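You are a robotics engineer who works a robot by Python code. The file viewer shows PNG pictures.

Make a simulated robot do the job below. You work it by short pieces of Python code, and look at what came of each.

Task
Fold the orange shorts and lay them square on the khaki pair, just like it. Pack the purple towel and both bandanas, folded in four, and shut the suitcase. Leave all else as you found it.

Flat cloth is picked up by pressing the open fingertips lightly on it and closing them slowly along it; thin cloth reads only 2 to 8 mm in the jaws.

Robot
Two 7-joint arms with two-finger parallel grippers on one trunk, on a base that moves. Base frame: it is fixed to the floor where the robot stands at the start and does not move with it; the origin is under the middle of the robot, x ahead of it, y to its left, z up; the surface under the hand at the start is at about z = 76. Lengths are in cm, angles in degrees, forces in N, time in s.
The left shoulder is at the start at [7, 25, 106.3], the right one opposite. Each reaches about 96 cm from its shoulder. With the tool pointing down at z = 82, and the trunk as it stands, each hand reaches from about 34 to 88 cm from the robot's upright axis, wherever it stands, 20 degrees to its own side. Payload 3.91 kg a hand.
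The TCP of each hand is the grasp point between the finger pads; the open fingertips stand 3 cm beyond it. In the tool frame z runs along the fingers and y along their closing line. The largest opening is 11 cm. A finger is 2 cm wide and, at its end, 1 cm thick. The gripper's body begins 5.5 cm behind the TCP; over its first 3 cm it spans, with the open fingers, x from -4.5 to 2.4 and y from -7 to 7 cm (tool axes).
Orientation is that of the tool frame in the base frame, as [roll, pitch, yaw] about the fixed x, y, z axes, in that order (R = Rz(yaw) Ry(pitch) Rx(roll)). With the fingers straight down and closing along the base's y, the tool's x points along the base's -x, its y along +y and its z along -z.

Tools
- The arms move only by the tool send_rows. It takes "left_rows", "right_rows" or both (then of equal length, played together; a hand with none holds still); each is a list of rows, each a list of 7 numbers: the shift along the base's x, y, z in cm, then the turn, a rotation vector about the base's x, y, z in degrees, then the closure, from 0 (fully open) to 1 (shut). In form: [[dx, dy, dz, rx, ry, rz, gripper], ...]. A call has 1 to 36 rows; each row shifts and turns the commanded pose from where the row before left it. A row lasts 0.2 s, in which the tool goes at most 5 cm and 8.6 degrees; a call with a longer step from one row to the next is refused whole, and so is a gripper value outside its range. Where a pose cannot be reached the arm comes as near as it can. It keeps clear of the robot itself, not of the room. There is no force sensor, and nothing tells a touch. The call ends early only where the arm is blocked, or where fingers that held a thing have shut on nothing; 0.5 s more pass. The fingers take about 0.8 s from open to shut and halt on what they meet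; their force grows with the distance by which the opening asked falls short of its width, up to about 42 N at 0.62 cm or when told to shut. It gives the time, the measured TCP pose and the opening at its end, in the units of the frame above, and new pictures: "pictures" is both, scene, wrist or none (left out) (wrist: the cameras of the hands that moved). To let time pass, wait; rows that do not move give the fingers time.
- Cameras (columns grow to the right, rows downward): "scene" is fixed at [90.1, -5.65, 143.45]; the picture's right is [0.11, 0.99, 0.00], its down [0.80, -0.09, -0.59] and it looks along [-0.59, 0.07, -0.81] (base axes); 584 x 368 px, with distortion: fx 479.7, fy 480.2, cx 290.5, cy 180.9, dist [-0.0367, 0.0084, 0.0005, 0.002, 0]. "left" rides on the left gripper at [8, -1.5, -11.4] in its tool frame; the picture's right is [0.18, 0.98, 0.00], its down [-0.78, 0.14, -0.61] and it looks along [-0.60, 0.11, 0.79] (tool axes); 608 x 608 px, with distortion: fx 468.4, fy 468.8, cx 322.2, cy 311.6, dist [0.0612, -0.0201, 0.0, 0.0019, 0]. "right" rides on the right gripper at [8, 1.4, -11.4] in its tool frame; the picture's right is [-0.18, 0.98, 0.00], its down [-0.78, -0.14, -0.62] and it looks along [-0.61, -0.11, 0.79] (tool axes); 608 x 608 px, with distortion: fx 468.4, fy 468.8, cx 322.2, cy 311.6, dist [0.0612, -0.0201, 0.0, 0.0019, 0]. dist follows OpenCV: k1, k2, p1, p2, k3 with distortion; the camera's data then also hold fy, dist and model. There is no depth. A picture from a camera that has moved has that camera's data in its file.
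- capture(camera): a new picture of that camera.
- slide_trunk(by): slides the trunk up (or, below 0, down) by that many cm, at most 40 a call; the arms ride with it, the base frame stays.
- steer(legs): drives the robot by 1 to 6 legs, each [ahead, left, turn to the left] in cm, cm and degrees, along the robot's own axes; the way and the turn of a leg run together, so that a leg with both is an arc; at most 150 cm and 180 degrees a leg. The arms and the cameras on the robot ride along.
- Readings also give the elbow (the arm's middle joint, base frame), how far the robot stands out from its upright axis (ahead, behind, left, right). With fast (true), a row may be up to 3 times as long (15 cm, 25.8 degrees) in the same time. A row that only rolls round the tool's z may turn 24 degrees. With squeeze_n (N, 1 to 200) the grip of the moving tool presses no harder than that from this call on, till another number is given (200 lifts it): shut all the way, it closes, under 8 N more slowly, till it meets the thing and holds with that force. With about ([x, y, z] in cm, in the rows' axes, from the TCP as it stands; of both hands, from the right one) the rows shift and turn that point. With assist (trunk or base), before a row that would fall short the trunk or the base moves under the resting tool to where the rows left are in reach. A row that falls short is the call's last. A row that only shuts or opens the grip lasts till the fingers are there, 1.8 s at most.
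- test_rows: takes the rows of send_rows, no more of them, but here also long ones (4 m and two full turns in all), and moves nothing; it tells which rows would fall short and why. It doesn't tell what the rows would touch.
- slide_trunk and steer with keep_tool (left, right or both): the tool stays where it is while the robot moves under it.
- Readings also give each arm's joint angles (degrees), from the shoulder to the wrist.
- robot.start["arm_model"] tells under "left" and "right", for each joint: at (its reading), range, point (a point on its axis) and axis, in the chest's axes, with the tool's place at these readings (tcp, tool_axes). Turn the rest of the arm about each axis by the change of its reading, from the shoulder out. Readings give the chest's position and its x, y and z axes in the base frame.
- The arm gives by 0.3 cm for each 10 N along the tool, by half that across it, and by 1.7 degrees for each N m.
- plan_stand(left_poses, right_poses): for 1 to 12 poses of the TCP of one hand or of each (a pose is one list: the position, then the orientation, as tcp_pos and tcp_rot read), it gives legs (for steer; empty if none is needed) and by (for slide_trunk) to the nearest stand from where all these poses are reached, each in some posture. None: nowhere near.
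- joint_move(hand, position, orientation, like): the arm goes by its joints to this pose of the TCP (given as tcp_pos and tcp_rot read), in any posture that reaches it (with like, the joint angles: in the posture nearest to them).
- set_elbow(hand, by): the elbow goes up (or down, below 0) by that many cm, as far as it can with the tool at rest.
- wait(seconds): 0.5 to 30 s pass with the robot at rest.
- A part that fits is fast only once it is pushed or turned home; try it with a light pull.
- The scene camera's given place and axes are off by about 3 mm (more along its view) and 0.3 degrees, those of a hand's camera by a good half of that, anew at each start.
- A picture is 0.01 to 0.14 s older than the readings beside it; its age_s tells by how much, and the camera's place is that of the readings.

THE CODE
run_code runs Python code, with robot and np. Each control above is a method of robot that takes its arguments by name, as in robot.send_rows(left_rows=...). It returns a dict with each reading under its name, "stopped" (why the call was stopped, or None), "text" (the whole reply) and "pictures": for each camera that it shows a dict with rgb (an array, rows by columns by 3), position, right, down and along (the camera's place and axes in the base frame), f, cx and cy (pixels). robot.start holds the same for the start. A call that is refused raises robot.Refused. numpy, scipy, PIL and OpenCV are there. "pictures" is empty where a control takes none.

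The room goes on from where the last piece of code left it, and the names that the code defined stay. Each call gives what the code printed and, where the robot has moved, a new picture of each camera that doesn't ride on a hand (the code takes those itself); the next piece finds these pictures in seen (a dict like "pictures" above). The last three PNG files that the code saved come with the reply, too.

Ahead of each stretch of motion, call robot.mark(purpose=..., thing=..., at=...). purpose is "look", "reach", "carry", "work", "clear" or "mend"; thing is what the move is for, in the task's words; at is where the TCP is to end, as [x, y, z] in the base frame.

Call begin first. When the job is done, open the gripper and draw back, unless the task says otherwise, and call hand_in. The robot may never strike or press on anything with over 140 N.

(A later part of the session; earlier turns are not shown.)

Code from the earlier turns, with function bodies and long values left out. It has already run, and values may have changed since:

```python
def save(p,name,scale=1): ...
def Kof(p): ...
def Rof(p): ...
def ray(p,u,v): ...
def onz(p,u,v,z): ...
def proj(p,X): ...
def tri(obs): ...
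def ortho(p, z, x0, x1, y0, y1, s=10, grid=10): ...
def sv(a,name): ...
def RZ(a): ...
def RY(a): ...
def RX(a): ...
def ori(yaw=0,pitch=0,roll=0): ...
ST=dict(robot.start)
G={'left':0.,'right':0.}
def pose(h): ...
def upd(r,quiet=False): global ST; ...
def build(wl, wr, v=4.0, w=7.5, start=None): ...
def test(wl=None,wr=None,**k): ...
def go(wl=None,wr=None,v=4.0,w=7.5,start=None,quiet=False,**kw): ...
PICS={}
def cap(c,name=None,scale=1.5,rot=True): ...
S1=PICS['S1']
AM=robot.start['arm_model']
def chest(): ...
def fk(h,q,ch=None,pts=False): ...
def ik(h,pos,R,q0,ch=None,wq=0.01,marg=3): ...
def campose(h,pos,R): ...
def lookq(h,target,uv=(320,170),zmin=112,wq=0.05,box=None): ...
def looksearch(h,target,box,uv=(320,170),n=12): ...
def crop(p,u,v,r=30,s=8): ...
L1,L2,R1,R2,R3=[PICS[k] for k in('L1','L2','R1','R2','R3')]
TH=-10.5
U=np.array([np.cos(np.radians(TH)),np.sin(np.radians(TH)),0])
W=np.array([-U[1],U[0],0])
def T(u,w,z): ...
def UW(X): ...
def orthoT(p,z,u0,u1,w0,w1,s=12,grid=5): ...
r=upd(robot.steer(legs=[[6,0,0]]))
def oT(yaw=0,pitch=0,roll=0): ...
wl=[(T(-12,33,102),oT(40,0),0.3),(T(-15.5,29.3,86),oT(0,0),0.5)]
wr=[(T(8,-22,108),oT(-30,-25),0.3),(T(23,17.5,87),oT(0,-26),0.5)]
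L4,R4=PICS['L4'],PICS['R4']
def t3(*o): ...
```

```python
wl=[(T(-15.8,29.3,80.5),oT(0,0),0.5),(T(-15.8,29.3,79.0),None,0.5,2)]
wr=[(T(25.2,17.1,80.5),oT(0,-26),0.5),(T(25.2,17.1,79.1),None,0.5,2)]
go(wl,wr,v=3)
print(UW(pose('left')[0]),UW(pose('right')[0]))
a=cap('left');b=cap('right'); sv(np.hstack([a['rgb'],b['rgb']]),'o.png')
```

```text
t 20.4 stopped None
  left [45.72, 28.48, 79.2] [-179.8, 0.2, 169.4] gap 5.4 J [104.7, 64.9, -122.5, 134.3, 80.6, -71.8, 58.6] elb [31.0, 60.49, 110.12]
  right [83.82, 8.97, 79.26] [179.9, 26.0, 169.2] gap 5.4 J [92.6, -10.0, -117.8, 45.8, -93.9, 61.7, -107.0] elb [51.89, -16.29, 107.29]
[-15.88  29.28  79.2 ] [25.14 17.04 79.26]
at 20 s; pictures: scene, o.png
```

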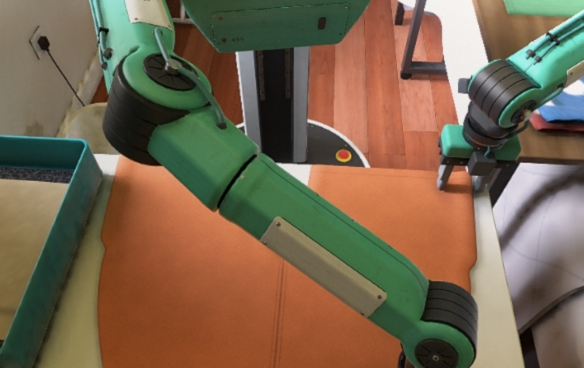

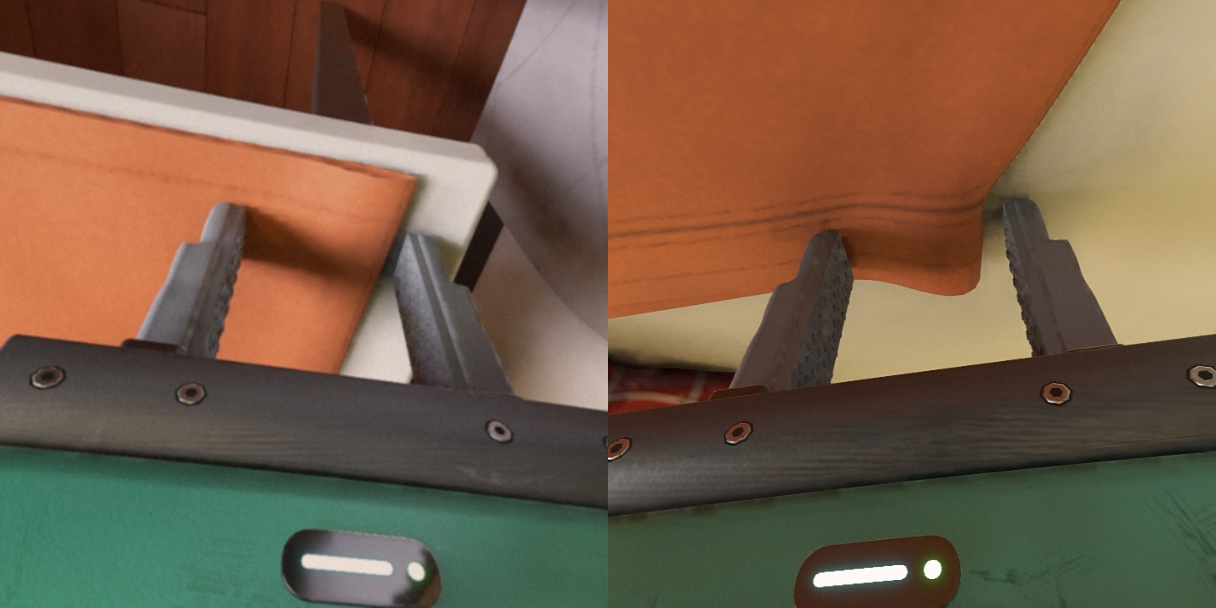

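```python
def both(name='o.png'):
    a=cap('left');b=cap('right'); sv(np.hstack([a['rgb'],b['rgb']]),name); return a,b
robot.mark(purpose='work',thing='orange shorts',at=list(map(float,T(25,17,79.2).round(1))))
go([(None,None,1,7),(None,None,1,1)],[(None,None,1,7),(None,None,1,1)])
both();
```

```text
t 24.3 stopped None
  left [45.7, 28.46, 79.25] [-179.6, 0.3, 169.3] gap 0.39 J [104.5, 65.1, -122.2, 134.3, 80.8, -71.8, 58.2] elb [30.91, 60.61, 110.0]
  right [83.77, 8.98, 79.26] [180.0, 26.1, 169.3] gap 0.42 J [92.6, -10.1, -117.9, 45.9, -94.0, 61.7, -107.0] elb [51.9, -16.2, 107.31]
at 25 s; pictures: scene, o.png
```

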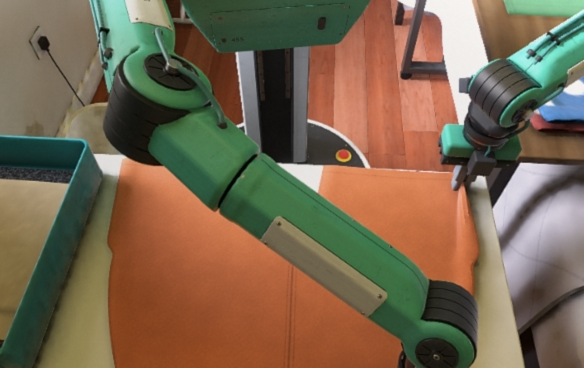

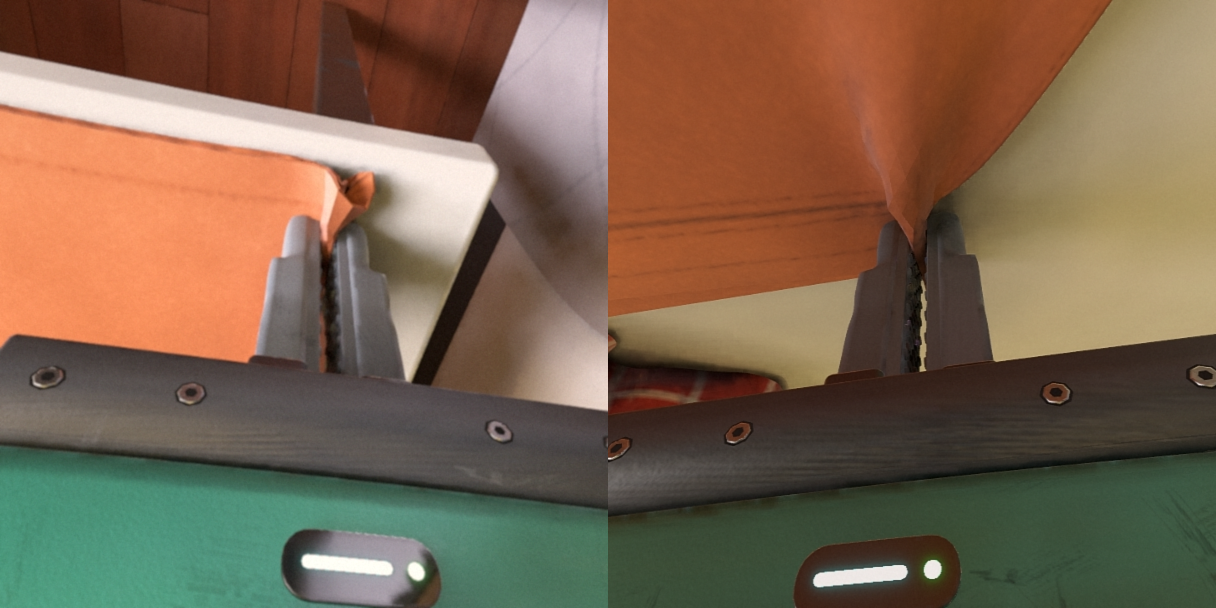

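```python
wc=7.0; rL=28.1; rR=15.9; uL=-17.0; uR=24.0
def arc(phi,r,u,h,z0=80.5): return T(u,wc+r*np.cos(np.radians(phi)),z0+h*r*np.sin(np.radians(phi)))
wl=[(T(uL,wc+rL,80.5),oT(),1,3)]+[(arc(p,rL,uL,0.82),oT(),1) for p in(20,40,60,80,100)]
wr=[(T(uR,wc+rR,80.5),oT(0,-26),1,3)]+[(arc(p,rR,uR,0.82),oT(0,-26,p*0.15),1) for p in(20,40,60,80,100)]
wl2=[(arc(p,rL-1,uL,0.75),oT(0,0,10),1) for p in(120,140,160,177)]
wr2=[(arc(p,rR-1,uR,0.75),oT(0,-26,p*0.2),1) for p in(120,140,160,177)]
r=test(wl+wl2,wr+wr2)
if 'short' not in r['text']:
    robot.mark(purpose='work',thing='orange shorts',at=list(map(float,wr2[-1][0].round(1))))
    go(wl,wr,v=3.4); both()
```

```text
28 rows: every row is in reach
t 29.2 stopped None
  left [39.78, 1.97, 102.94] [179.5, -0.3, 169.6] gap 0.39 J [128.6, 21.5, -97.3, 125.9, 124.1, -76.9, 87.5] elb [42.61, 37.79, 129.81]
  right [80.39, -3.38, 93.2] [165.0, 26.0, 169.5] gap 0.39 J [107.3, 19.0, -111.2, 81.0, -92.1, 54.9, -107.3] elb [49.71, -36.19, 117.11]
at 29 s; pictures: scene, o.png
```

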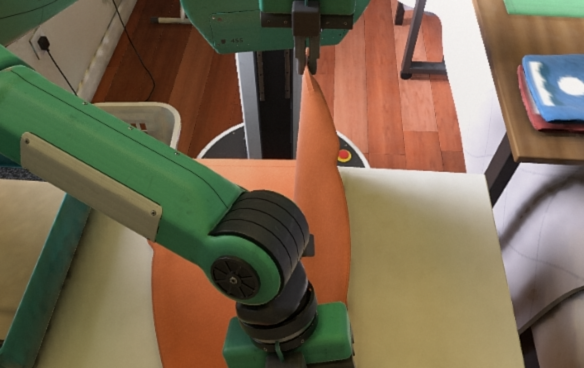

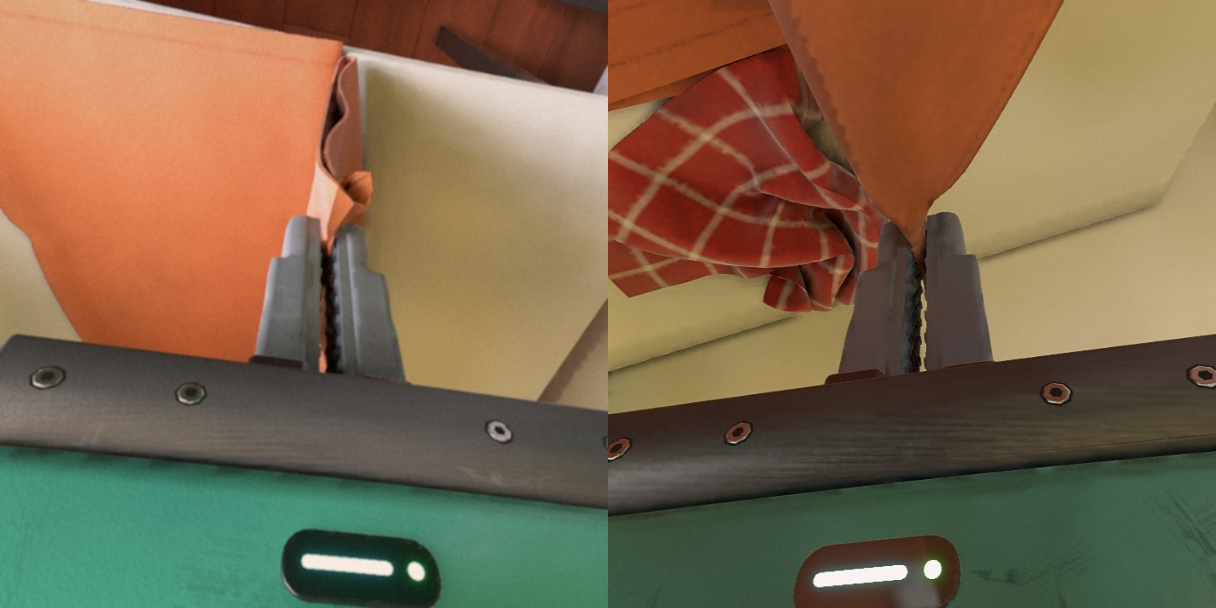

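```python
a=cap('left');b=cap('right');s=seen['scene']
sv(np.hstack([orthoT(s,77,-25,35,-35,20,11),orthoT(a,77,-25,35,-35,20,11)]),'o.png')
sv(orthoT(b,77,15,50,-25,20,16),'o2.png')
```

```text
at 30 s; pictures: o.png, o2.png
```

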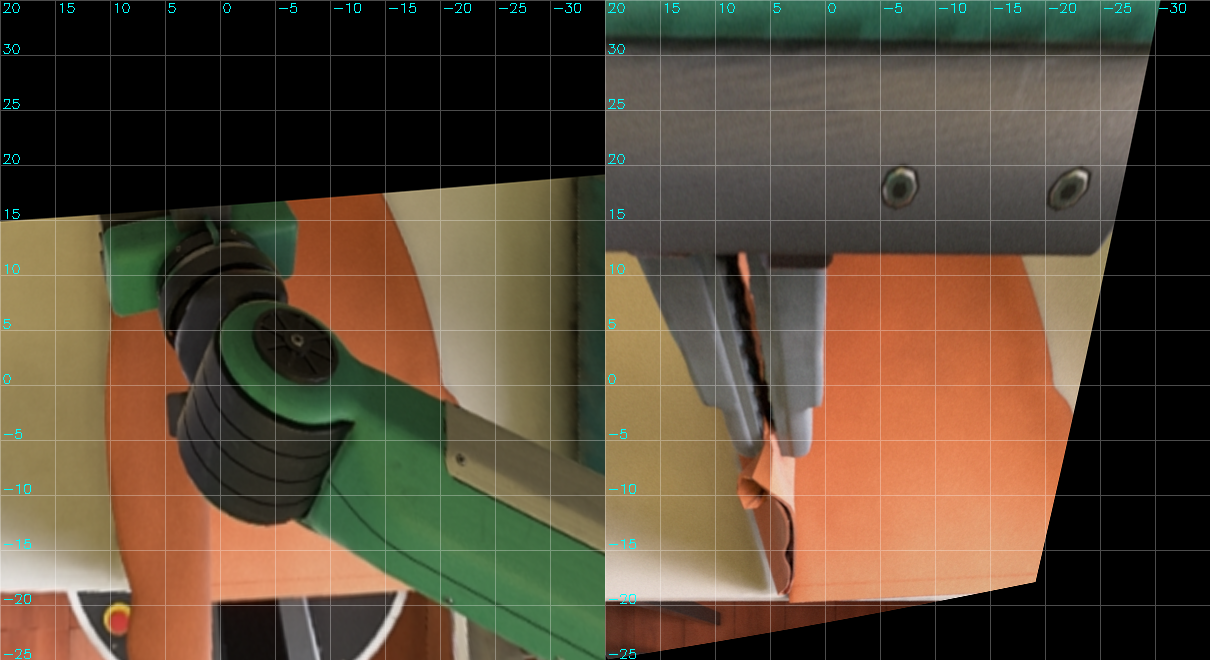

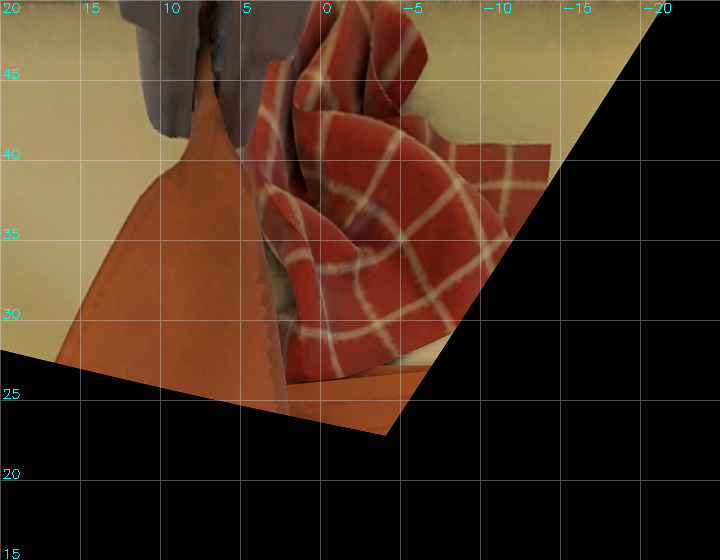

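```python
wl=[(T(-16.7,-6,99.5),oT(0,0,3),1),(T(-16.4,-13,94),oT(0,0,6),1),(T(-16.1,-18.3,87),oT(1,0,10),1),(T(-15.9,-21.2,81.3),oT(2,0,10),1,3)]
wr=[(T(24.1,-0.5,91.5),oT(0,-26,22),1),(T(24.2,-4.8,88.2),oT(0,-26,28),1),(T(24.3,-7.6,84.5),oT(1,-26,33),1),(T(24.4,-9.2,81.0),oT(2,-26,35),1,3)]
r=test(wl,wr)
if 'short' not in r['text']:
    go(wl,wr,v=3.2); a,b=both()
```

```text
12 rows: every row is in reach
t 34.5 stopped None
  left [36.43, -21.13, 81.34] [169.9, 0.0, 171.5] gap 0.39 J [92.4, -20.3, -100.3, 95.9, 93.9, -88.3, 107.1] elb [49.61, 9.21, 107.49]
  right [78.3, -16.69, 80.95] [144.9, 25.6, 171.5] gap 0.39 J [90.6, 42.3, -107.2, 88.6, -84.5, 30.8, -136.7] elb [43.69, -50.5, 105.99]
at 35 s; pictures: scene, o.png
```

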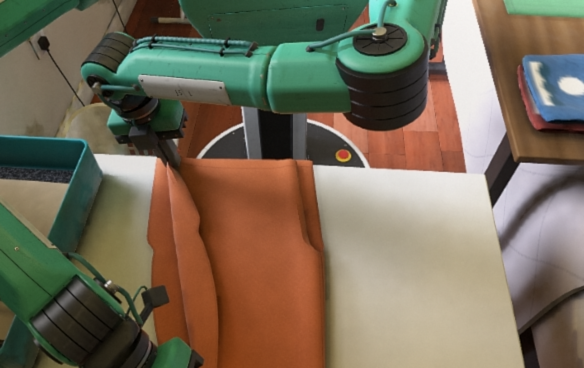

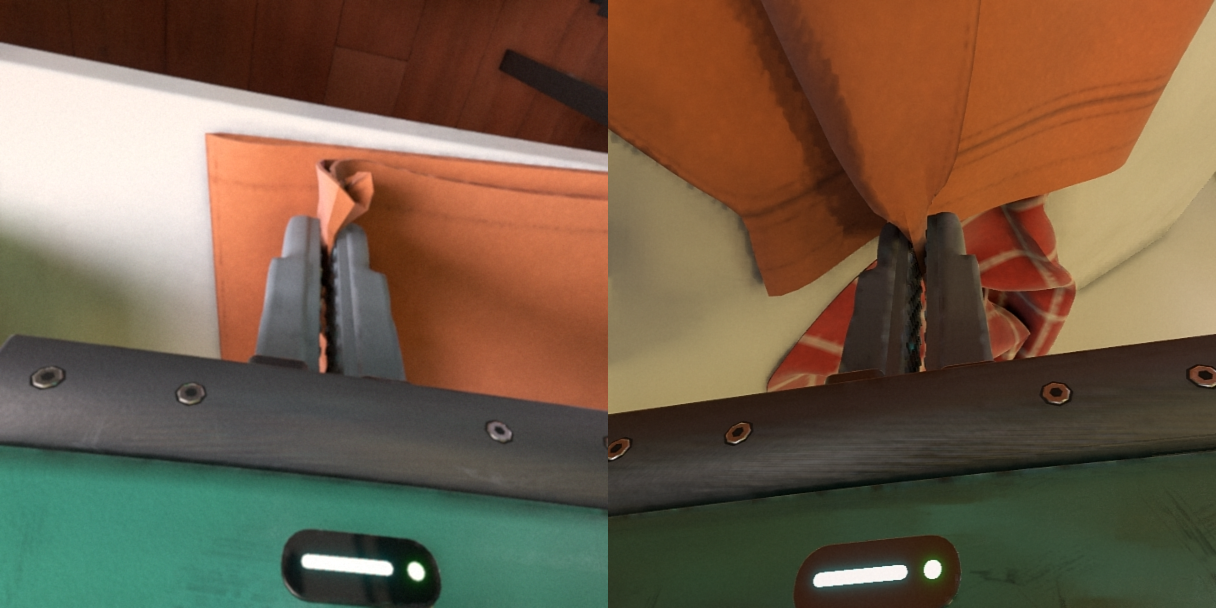

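```python
s=seen['scene']
sv(orthoT(s,77.5,-25,22,-35,20,20),'o.png')
sv(np.hstack([orthoT(a,77.2,-24,-4,-30,-5,22,2),orthoT(b,77.2,15,35,-18,12,22,2)]),'o2.png')
```

```text
at 35 s; pictures: o.png, o2.png
```

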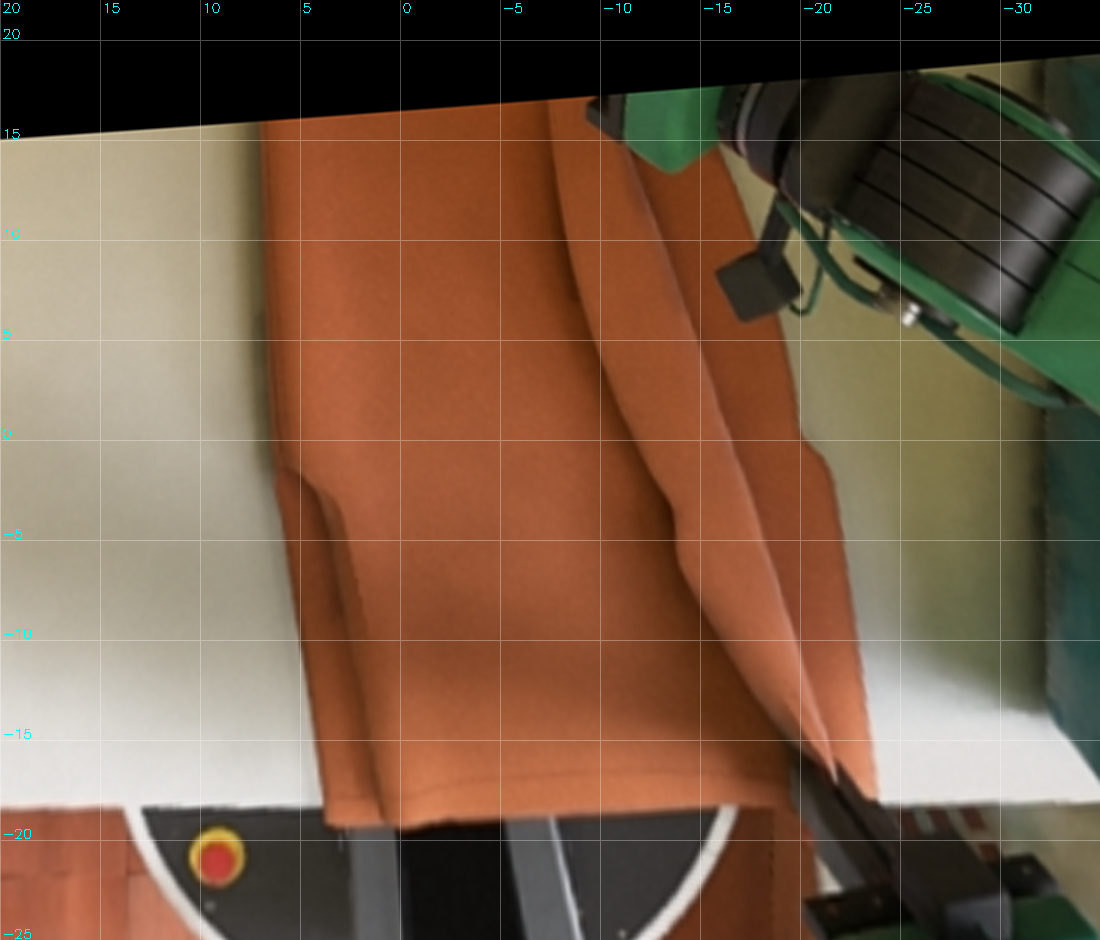

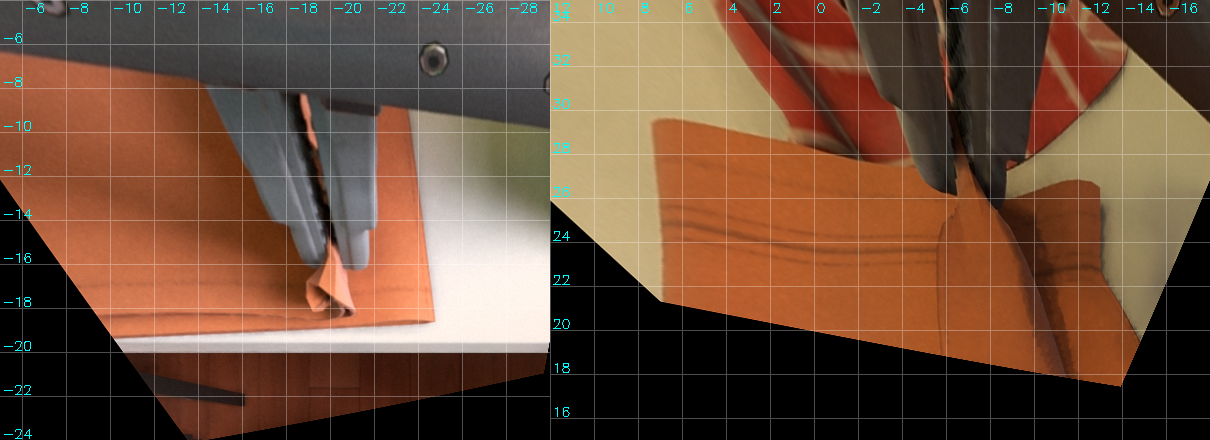

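```python
robot.mark(purpose='clear',thing='orange shorts',at=list(map(float,T(-15.9,-25,84).round(1))))
pl,_=pose('left');pr,_=pose('right')
wl=[(None,None,0.72,3),(T(-15.9,-24.5,82.3),oT(2,0,3),0.68,3)]
wr=[(None,None,0.72,3),(T(24.0,-13,82.3),oT(2,-26,20),0.68,3)]
go(wl,wr); a,b=both()
```

```text
t 37.3 stopped None
  left [35.91, -24.36, 82.22] [177.3, -0.1, 171.5] gap 3.57 J [91.2, -21.0, -97.9, 94.7, 91.0, -84.2, 107.0] elb [49.38, 8.79, 106.79]
  right [77.25, -20.42, 82.34] [160.1, 26.2, 171.6] gap 3.42 J [99.3, 42.1, -115.0, 93.3, -98.6, 40.6, -119.0] elb [43.39, -50.48, 110.5]
at 37 s; pictures: scene, o.png
```

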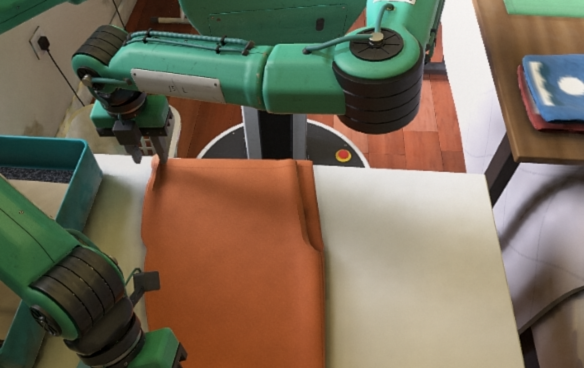

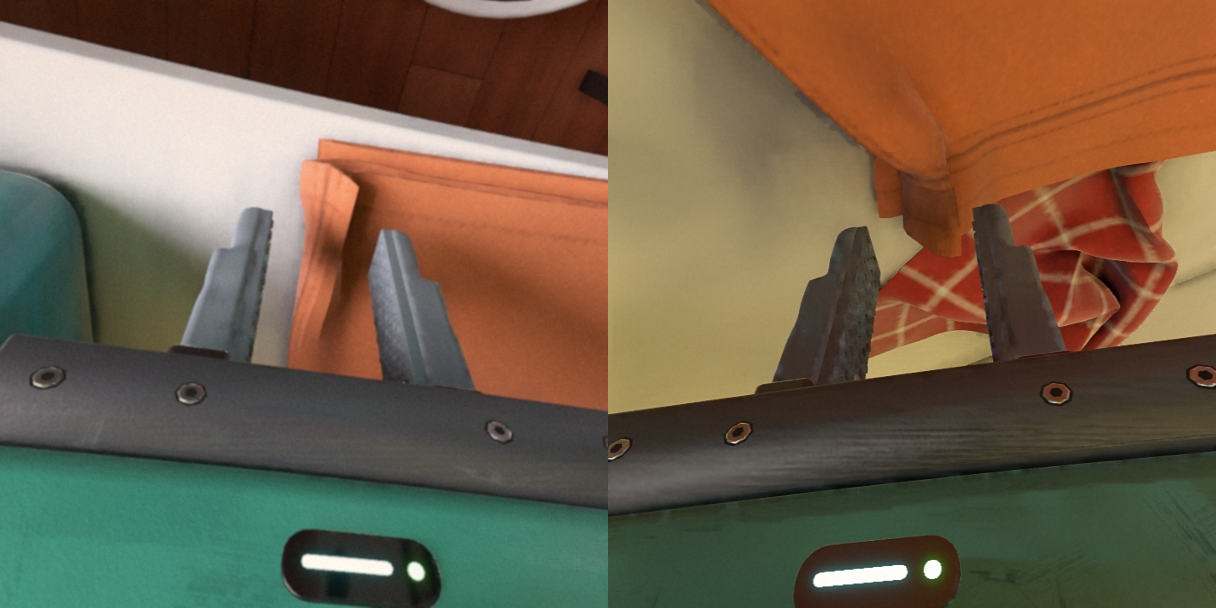

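```python
print(ST['clock'],UW(pose('left')[0]),UW(pose('right')[0]),G)
wl=[(T(-15.9,-24.5,87),oT(2,0,0),0.6),(T(-8,-5,98),oT(2,0,0),0.5),(T(-1,5,96),oT(2,0,0),0.4)]
wr=[(T(23.5,-13.5,88),oT(2,-24,12),0.6),(T(14,-18,98),oT(2,-14,0),0.5),(T(2,-19,97),oT(2,0,0),0.4)]
r=test(wl,wr)
if 'short' not in r['text']:
    robot.mark(purpose='reach',thing='orange shorts',at=list(map(float,T(1.5,-18,79.3).round(1))))
    go(wl,wr,v=4.2); a,b=both()
    s=cap('scene')
    sv(np.hstack([orthoT(a,77.5,-22,35,-30,15,13),orthoT(b,77.5,-22,35,-30,15,13)]),'o2.png')
    sv(orthoT(s,77.5,-25,22,-35,20,18),'o3.png')
```

```text
37.3 [-15.9  -24.47  82.22] [ 24.03 -13.06  82.34] {'left': 0.68, 'right': 0.68}
12 rows: every row is in reach
t 40.2 stopped None
  left [55.99, 1.88, 95.98] [179.7, 0.2, 171.8] gap 6.57 J [98.0, 22.4, -85.7, 106.6, 98.8, -95.0, 76.5] elb [50.11, 38.41, 111.69]
  right [54.52, -22.25, 97.07] [-179.9, 0.1, 171.7] gap 6.6 J [123.2, 49.6, -113.7, 119.2, -70.8, 82.3, -107.8] elb [36.11, -54.3, 120.59]
at 40 s; pictures: scene, o.png, o2.png, o3.png
```

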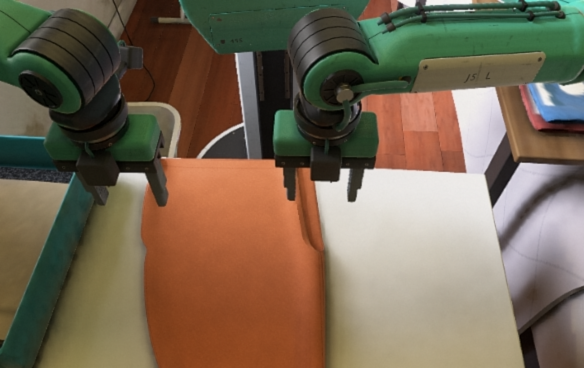

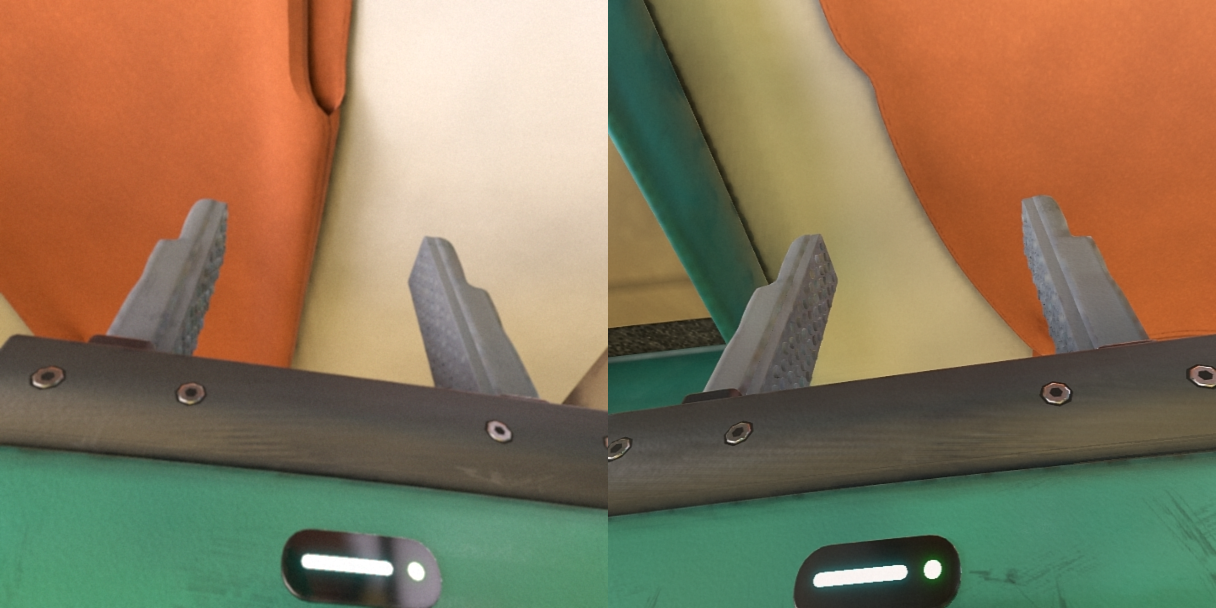

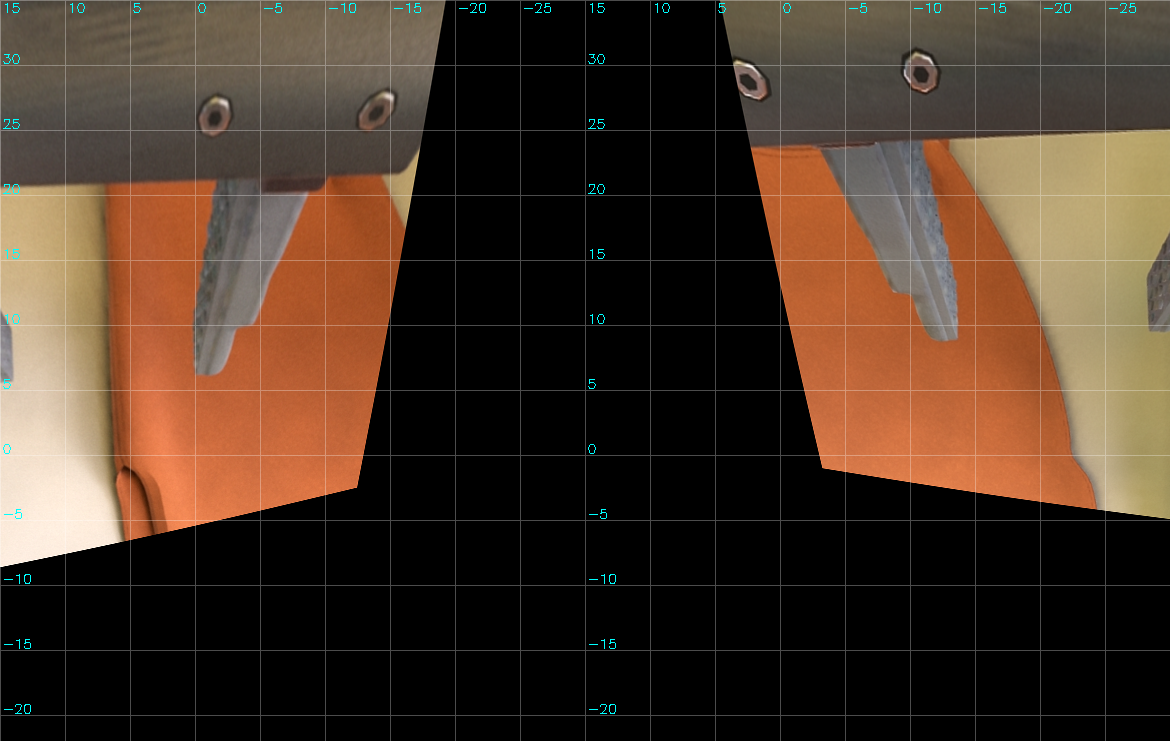

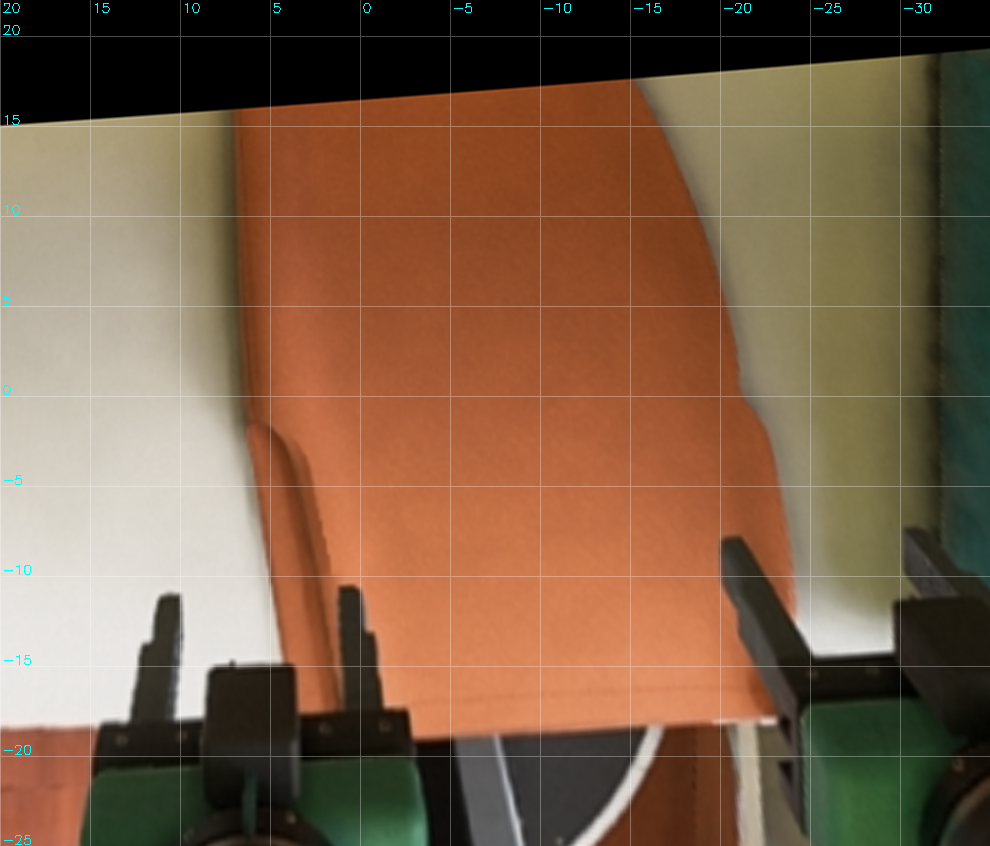

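```python
def chest_at(x,y,hd,dz):
    Rm=RZ(hd).as_matrix(); return np.array([x,y,106.3+dz])+Rm@np.array([0.3,0,0]),Rm
def study(ch,seqs):
    for h,seq in seqs.items():
        q=np.array(ST[h+'_joint angles']); rg=np.array(AM[h]['range'])
        for pos,R in seq:
            q,e=ik(h,pos,R,q,ch,wq=0.004,marg=4); pp=fk(h,q,ch,pts=True)[2]
            print(' ',h,UW(pos).round(0),'q',q.round(),'err %.2f'%e,'elb',pp[3].round())
seqs={'left':[(T(.5,2.5,79.2),oT(-88)),(T(.5,2.5,114),oT(-88)),(T(11,-39.5,114),oT(-90,-10,8)),(T(11,-39.5,107),oT(-90,-10,8)),(T(-9.4,-39.5,82),oT(-90,0,5))],
      'right':[(T(1.3,-17.8,79.2),oT(-88)),(T(1.3,-17.8,114),oT(-88)),(T(11,-59.8,114),oT(-90,-10,8)),(T(11,-59.8,107),oT(-90,-10,8)),(T(-9.4,-59.8,82),oT(-90,0,5))]}
for hd,dz in[(-35,14),(-38,20)]:
    print(hd,dz); study(chest_at(5.7,0,hd,dz),seqs)
print(oT(-90,-10,8).as_matrix()[:,2]@U,oT(-90,-10,8).as_matrix()[:,2]@W)
# lid: lean of its left rim
for uv in[(770,40),(822,183),(862,335)]:
    d=ray(R2,uv[0]/1.5,uv[1]/1.5);o=R2['position']; t=(-33.9-UW(o)[1])/(d@W); print('lid left rim',UW(o+t*d))
for uv in[(218,320),(228,450),(240,585)]:
    d=ray(R2,uv[0]/1.5,uv[1]/1.5);o=R2['position']; t=(-85.8-UW(o)[1])/(d@W); print('lid right rim',UW(o+t*d))
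for uv in[(632,338),(712,522)]:
    d=ray(R3,uv[0]/1.5,uv[1]/1.5);o=R3['position']; t=(-85.8-UW(o)[1])/(d@W); print('lid right rim R3',UW(o+t*d))
print('right rim',UW(onz(R3,400/1.5,323/1.5,84.5)),UW(onz(R3,180/1.5,317/1.5,84.5)),UW(onz(R3,620/1.5,317/1.5,84.5)))
```

```text
-35 14
  left [ 0.  3. 79.] q [  79.   59. -115.  120.   66.  -64.    4.] err 0.00 elb [ 63.  32. 115.]
  left [  0.   3. 114.] q [112.  65. -93. 127. 108. -98.  -0.] err 0.00 elb [ 60.  36. 127.]
  left [ 11. -40. 114.] q [104.   7. -95.  67.  97. -82.  -4.] err 0.00 elb [ 59.  -3. 130.]
  left [ 11. -40. 107.] q [ 99.   7. -97.  70.  94. -77.  -2.] err 0.00 elb [ 60.  -3. 127.]
  left [ -9. -40.  82.] q [  82.   -4. -111.   81.   80.  -71.   24.] err 0.00 elb [ 55. -10. 114.]
  right [  1. -18.  79.] q [  85.   -3. -119.   81.  -90.   61.  -32.] err 0.00 elb [ 32. -44. 116.]
  right [  1. -18. 114.] q [112.   4. -98.  87. -68.  85. -35.] err 0.00 elb [ 27. -46. 135.]
  right [ 11. -60. 114.] q [ 109.   25. -108.   61.  -81.   83.  -82.] err 0.00 elb [ 17. -57. 132.]
  right [ 11. -60. 107.] q [ 104.   26. -110.   64.  -84.   78.  -79.] err 0.00 elb [ 17. -58. 129.]
  right [ -9. -60.  82.] q [  89.   50. -119.   95.  -96.   56.  -68.] err 0.00 elb [  2. -64. 119.]
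-38 20
  left [ 0.  3. 79.] q [  75.   59. -121.  116.   60.  -56.    8.] err 0.00 elb [ 64.  29. 120.]
  left [  0.   3. 114.] q [108.  71. -98. 132. 101. -93.   0.] err 0.00 elb [ 61.  36. 131.]
  left [ 11. -40. 114.] q [100.  12. -96.  73.  93. -79.  -0.] err 0.00 elb [ 61.  -3. 133.]
  left [ 11. -40. 107.] q [ 95.  12. -99.  74.  89. -74.   1.] err 0.00 elb [ 62.  -4. 129.]
  left [ -9. -40.  82.] q [  76.   -2. -112.   79.   75.  -69.   25.] err 0.00 elb [ 55. -11. 116.]
  right [  1. -18.  79.] q [  78.   -8. -121.   72.  -92.   59.  -36.] err 0.00 elb [ 30. -42. 118.]
  right [  1. -18. 114.] q [107.   0. -99.  87. -73.  82. -35.] err 0.00 elb [ 27. -46. 138.]
  right [ 11. -60. 114.] q [ 104.   21. -108.   59.  -83.   79.  -81.] err 0.00 elb [ 17. -57. 135.]
  right [ 11. -60. 107.] q [  99.   21. -110.   60.  -86.   73.  -79.] err 0.00 elb [ 17. -57. 132.]
  right [ -9. -60.  82.] q [  82.   43. -118.   87.  -97.   52.  -69.] err 0.00 elb [  4. -63. 121.]
0.13917310096006555 -0.17195824553872419
lid left rim [ 26.81 -33.9   79.89]
lid left rim [ 22.39 -33.9   97.35]
lid left rim [ 29.98 -33.9  104.47]
lid right rim [ 19.86 -85.8   87.14]
lid right rim [ 21.87 -85.8  100.32]
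lid right rim [ 24.05 -85.8  112.7 ]
lid right rim R3 [ 19.87 -85.8   86.75]
lid right rim R3 [ 22.82 -85.8  103.36]
right rim [  0.84 -86.75  84.5 ] [-16.11 -86.31  84.5 ] [ 19.25 -85.87  84.5 ]
at 40 s; pictures: none, as the robot has not moved
```

```python
robot.mark(purpose='reach',thing='orange shorts',at=list(map(float,T(1.3,-17.8,79.2).round(1))))
r=upd(robot.steer(legs=[[0,0,-35]],keep_tool='both')); print(r['robot x, y, heading'],r['chest position'])
wl=[(T(0.5,2.5,85),oT(-88),0.43)]; wr=[(T(1.3,-17.8,85),oT(-88),0.43)]
r=test(wl+[(T(0.5,2.5,79),None,None)],wr+[(T(1.3,-17.8,79),None,None)])
if 'short' not in r['text'] and not ST['stopped']:
    go(wl,wr,w=8.3); a,b=both()
    sv(np.hstack([orthoT(a,77.3,-15,20,-25,12,16),orthoT(b,77.3,-15,20,-45,-8,16)]),'o2.png')
```

```text
t 45.9 stopped None
  left [56.02, 1.59, 95.93] [179.9, 0.2, 170.7] gap 6.57 J [99.3, 70.8, -83.5, 133.6, 102.4, -98.9, 90.2] elb [59.6, 37.9, 109.0]
  right [54.32, -22.42, 96.99] [-180.0, 0.1, 171.1] gap 6.6 J [112.5, 4.4, -102.0, 89.1, -67.5, 80.7, -126.1] elb [26.6, -46.89, 121.31]
[5.98, -0.01, -35.6] [6.22, -0.05, 106.37]
14 rows: every row is in reach
t 49.2 stopped None
  left [56.81, -0.93, 85.08] [-179.8, 0.1, 81.8] gap 6.27 J [86.6, 67.7, -90.0, 132.1, 86.9, -88.4, 1.8] elb [60.91, 35.91, 105.39]
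  right [53.87, -21.15, 85.03] [-179.8, 0.1, 81.8] gap 6.3 J [112.3, -1.8, -118.6, 91.4, -65.5, 62.5, -35.9] elb [29.11, -43.6, 120.6]
at 49 s; pictures: scene, o.png, o2.png
```

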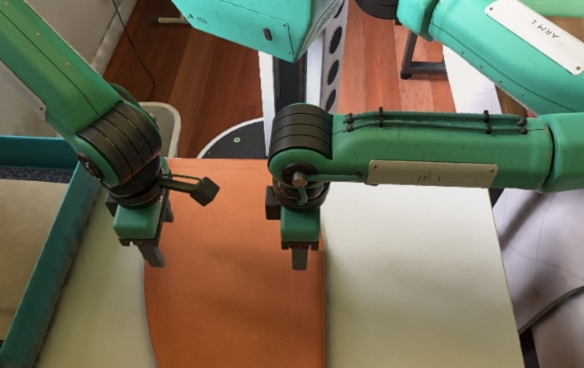

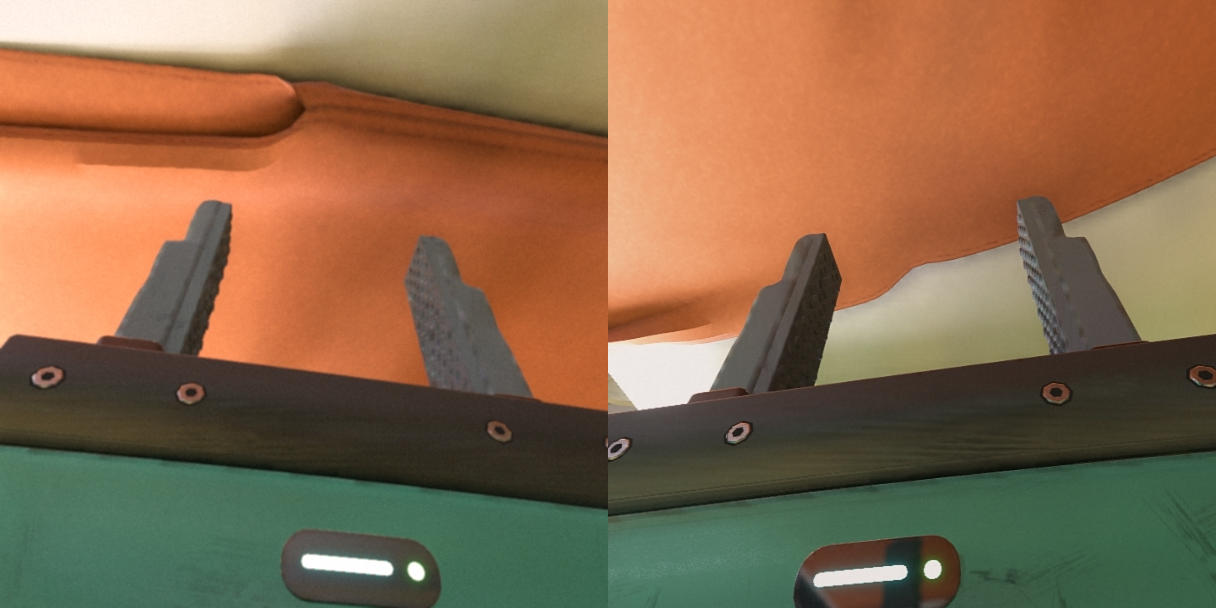

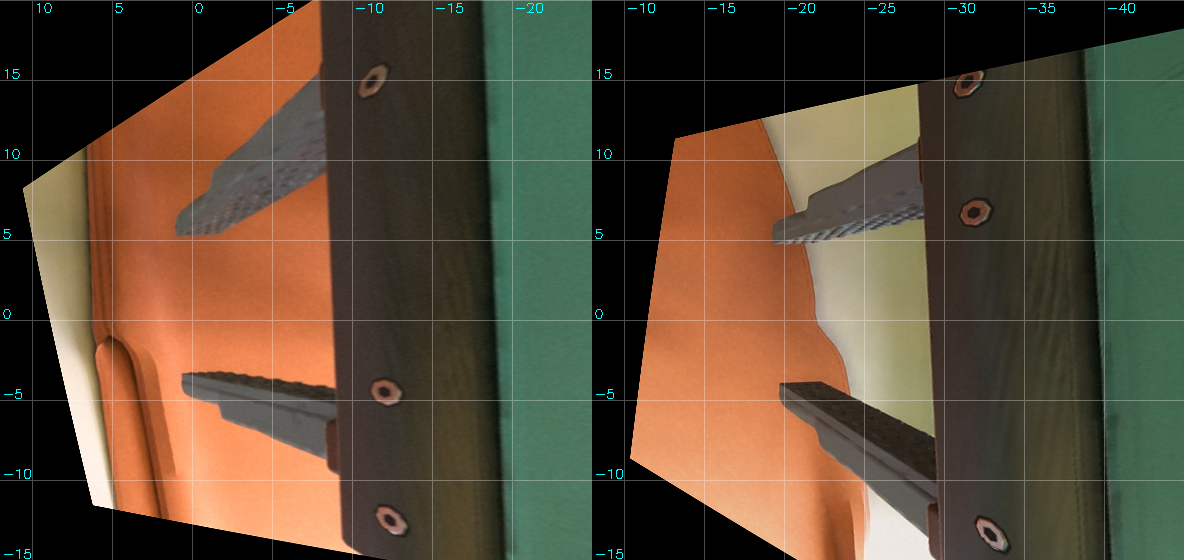

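```python
wl=[(T(0.5,2.0,80.6),oT(-88),0.43),(T(0.5,2.0,79.05),None,0.43,2)]; wr=[(T(1.3,-17.6,80.6),oT(-88),0.43),(T(1.3,-17.6,79.05),None,0.43,2)]
go(wl,wr,v=2.5); print(UW(pose('left')[0]),UW(pose('right')[0]))
if min(pose('left')[0][2],pose('right')[0][2])>79.15 and max(pose('left')[0][2],pose('right')[0][2])<79.7:
    robot.mark(purpose='work',thing='orange shorts',at=list(map(float,T(1.3,-17.6,79.2).round(1))))
    go([(None,None,1,8),(None,None,1,1)],[(None,None,1,8),(None,None,1,1)])
both();
```

```text
t 50.5 stopped None
  left [56.78, -1.38, 79.4] [179.8, 0.0, 81.3] gap 6.27 J [80.2, 66.1, -93.2, 130.4, 78.7, -83.3, 1.8] elb [61.21, 35.1, 103.2]
  right [54.06, -20.75, 79.39] [179.9, 0.3, 81.4] gap 6.3 J [107.4, -4.2, -122.0, 89.8, -69.8, 58.5, -33.7] elb [30.81, -42.89, 117.32]
[ 0.44  1.93 79.4 ] [  1.29 -17.61  79.39]
t 53.0 stopped None
  left [56.76, -1.41, 79.4] [179.7, 0.2, 81.0] gap 1.05 J [80.0, 66.2, -93.0, 130.5, 78.6, -83.3, 1.6] elb [61.2, 35.19, 103.19]
  right [54.05, -20.69, 79.4] [179.8, 0.2, 81.4] gap 0.78 J [107.4, -4.1, -121.9, 89.8, -69.9, 58.5, -33.6] elb [30.81, -42.89, 117.32]
at 53 s; pictures: scene, o.png
```

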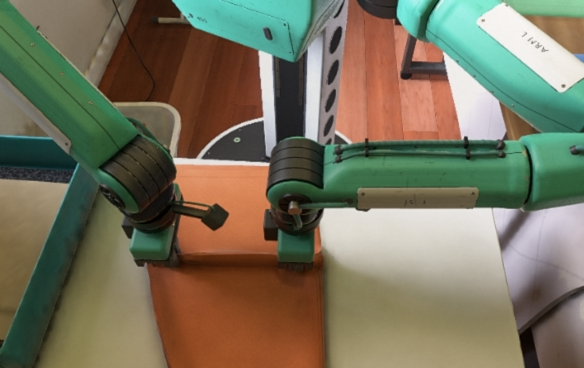

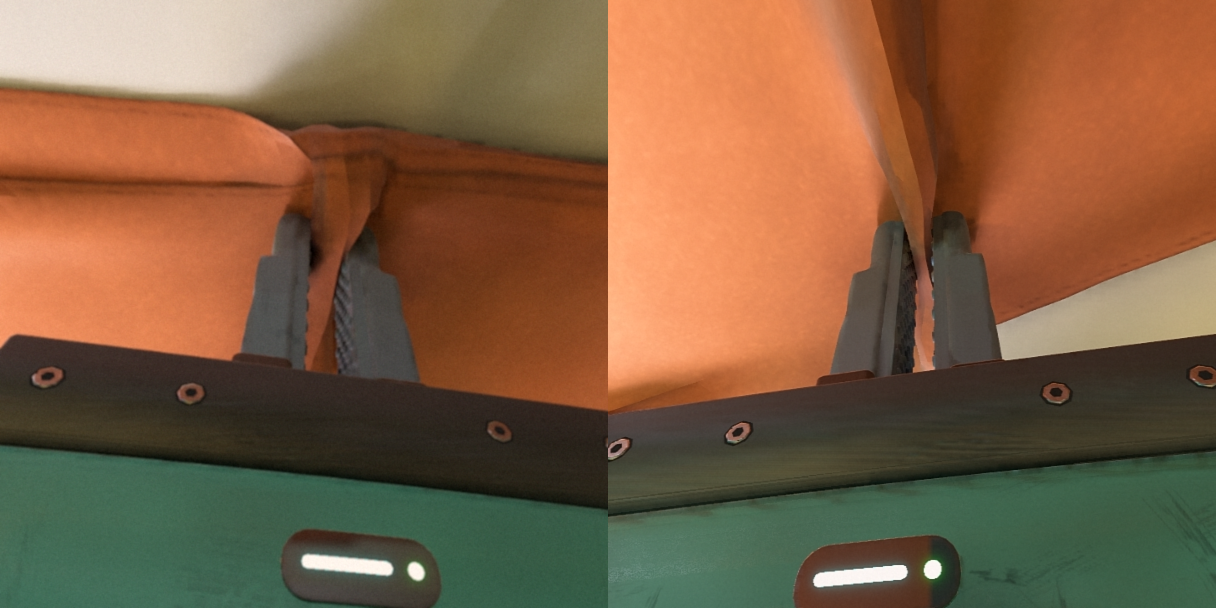

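```python
robot.mark(purpose='carry',thing='orange shorts',at=list(map(float,T(-9.4,-59.4,82).round(1))))
r=upd(robot.slide_trunk(by=15)); print(r['chest position'])
a,b=both()
```

```text
t 55.4 stopped None
  left [56.92, -1.35, 93.94] [179.9, 0.0, 81.1] gap 0.78 J [81.1, 66.1, -94.9, 130.4, 78.3, -82.5, 1.8] elb [61.29, 35.11, 118.4]
  right [54.14, -20.69, 93.93] [179.9, 0.2, 81.4] gap 0.78 J [107.3, -4.3, -122.4, 89.9, -70.0, 58.0, -33.4] elb [30.9, -42.8, 132.2]
[6.35, -0.11, 121.35]
at 56 s; pictures: scene, o.png
```

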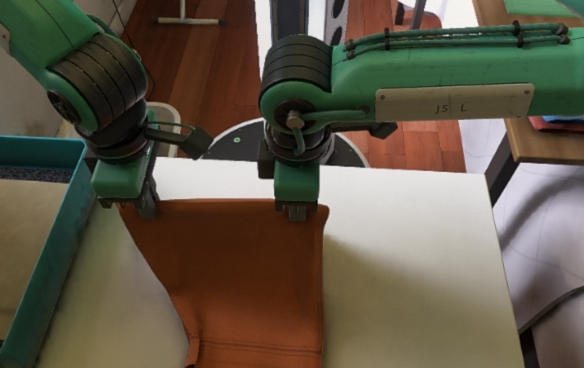

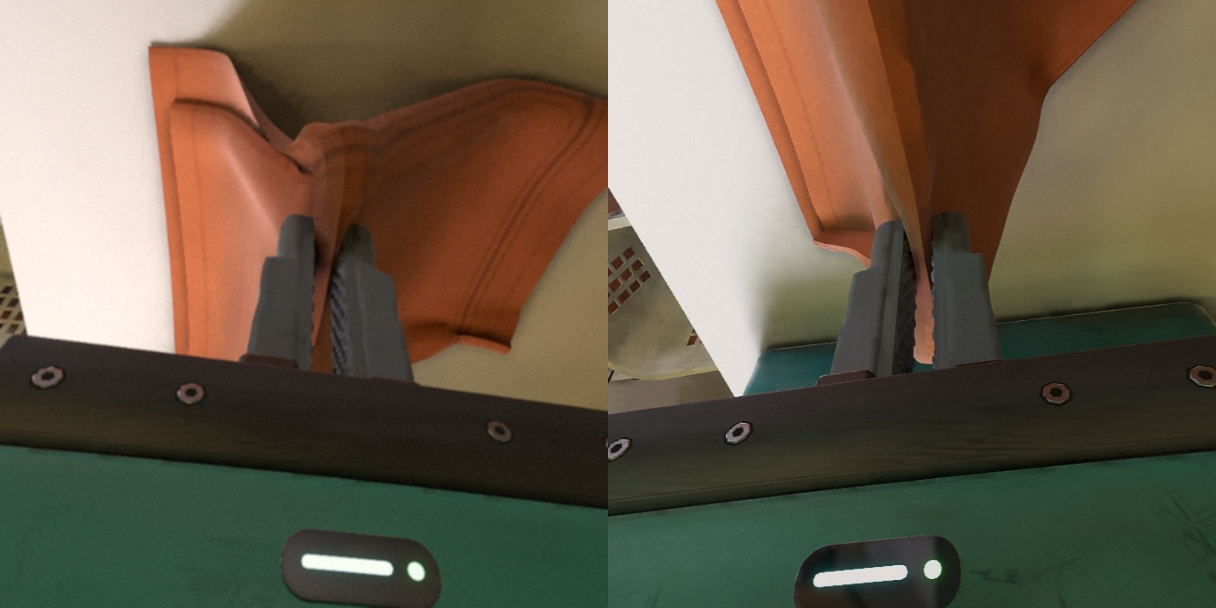

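```python
dW=19.55
def pair(u,w,z,yaw=-90,pitch=0,roll=0,n=1,g=1,sk=0.):
    R=oT(yaw,pitch,roll); return (T(u-sk/2,w,z),R,g,n),(T(u+sk/2,w-dW,z),R,g,n)
# with yaw -90: roll>0 leans the fingers to +u
path=[pair(1,1,106,-88,sk=0.8),pair(2,-3,114,-88.5,0,3,sk=0.6),pair(6,-20,116,-89,0,8,sk=0.3),pair(10.5,-35,115,-90,0,14),pair(11.5,-39.6,112,-90,0,16,n=2)]
rest=[pair(13,-39.6,107,-90,0,20),pair(8.5,-39.6,99,-90,0,20),pair(-1,-39.6,94,-90,0,20),pair(-9.4,-39.6,82,-90,0,8)]
wl=[p[0] for p in path]; wr=[p[1] for p in path]
r=test(wl+[p[0] for p in rest],wr+[p[1] for p in rest])
if 'short' not in r['text']:
    go(wl,wr,v=3.6); a,b=both()
```

```text
30 rows: every row is in reach
t 60.7 stopped None
  left [60.04, -44.32, 112.04] [164.0, -0.2, 79.4] gap 0.75 J [99.3, 3.6, -90.2, 67.3, 82.2, -93.4, -2.2] elb [58.49, -6.18, 127.89]
  right [56.46, -63.59, 112.09] [163.9, -0.3, 79.1] gap 0.75 J [111.9, 28.9, -116.6, 67.1, -68.5, 67.6, -81.6] elb [14.1, -58.42, 134.0]
at 61 s; pictures: scene, o.png
```

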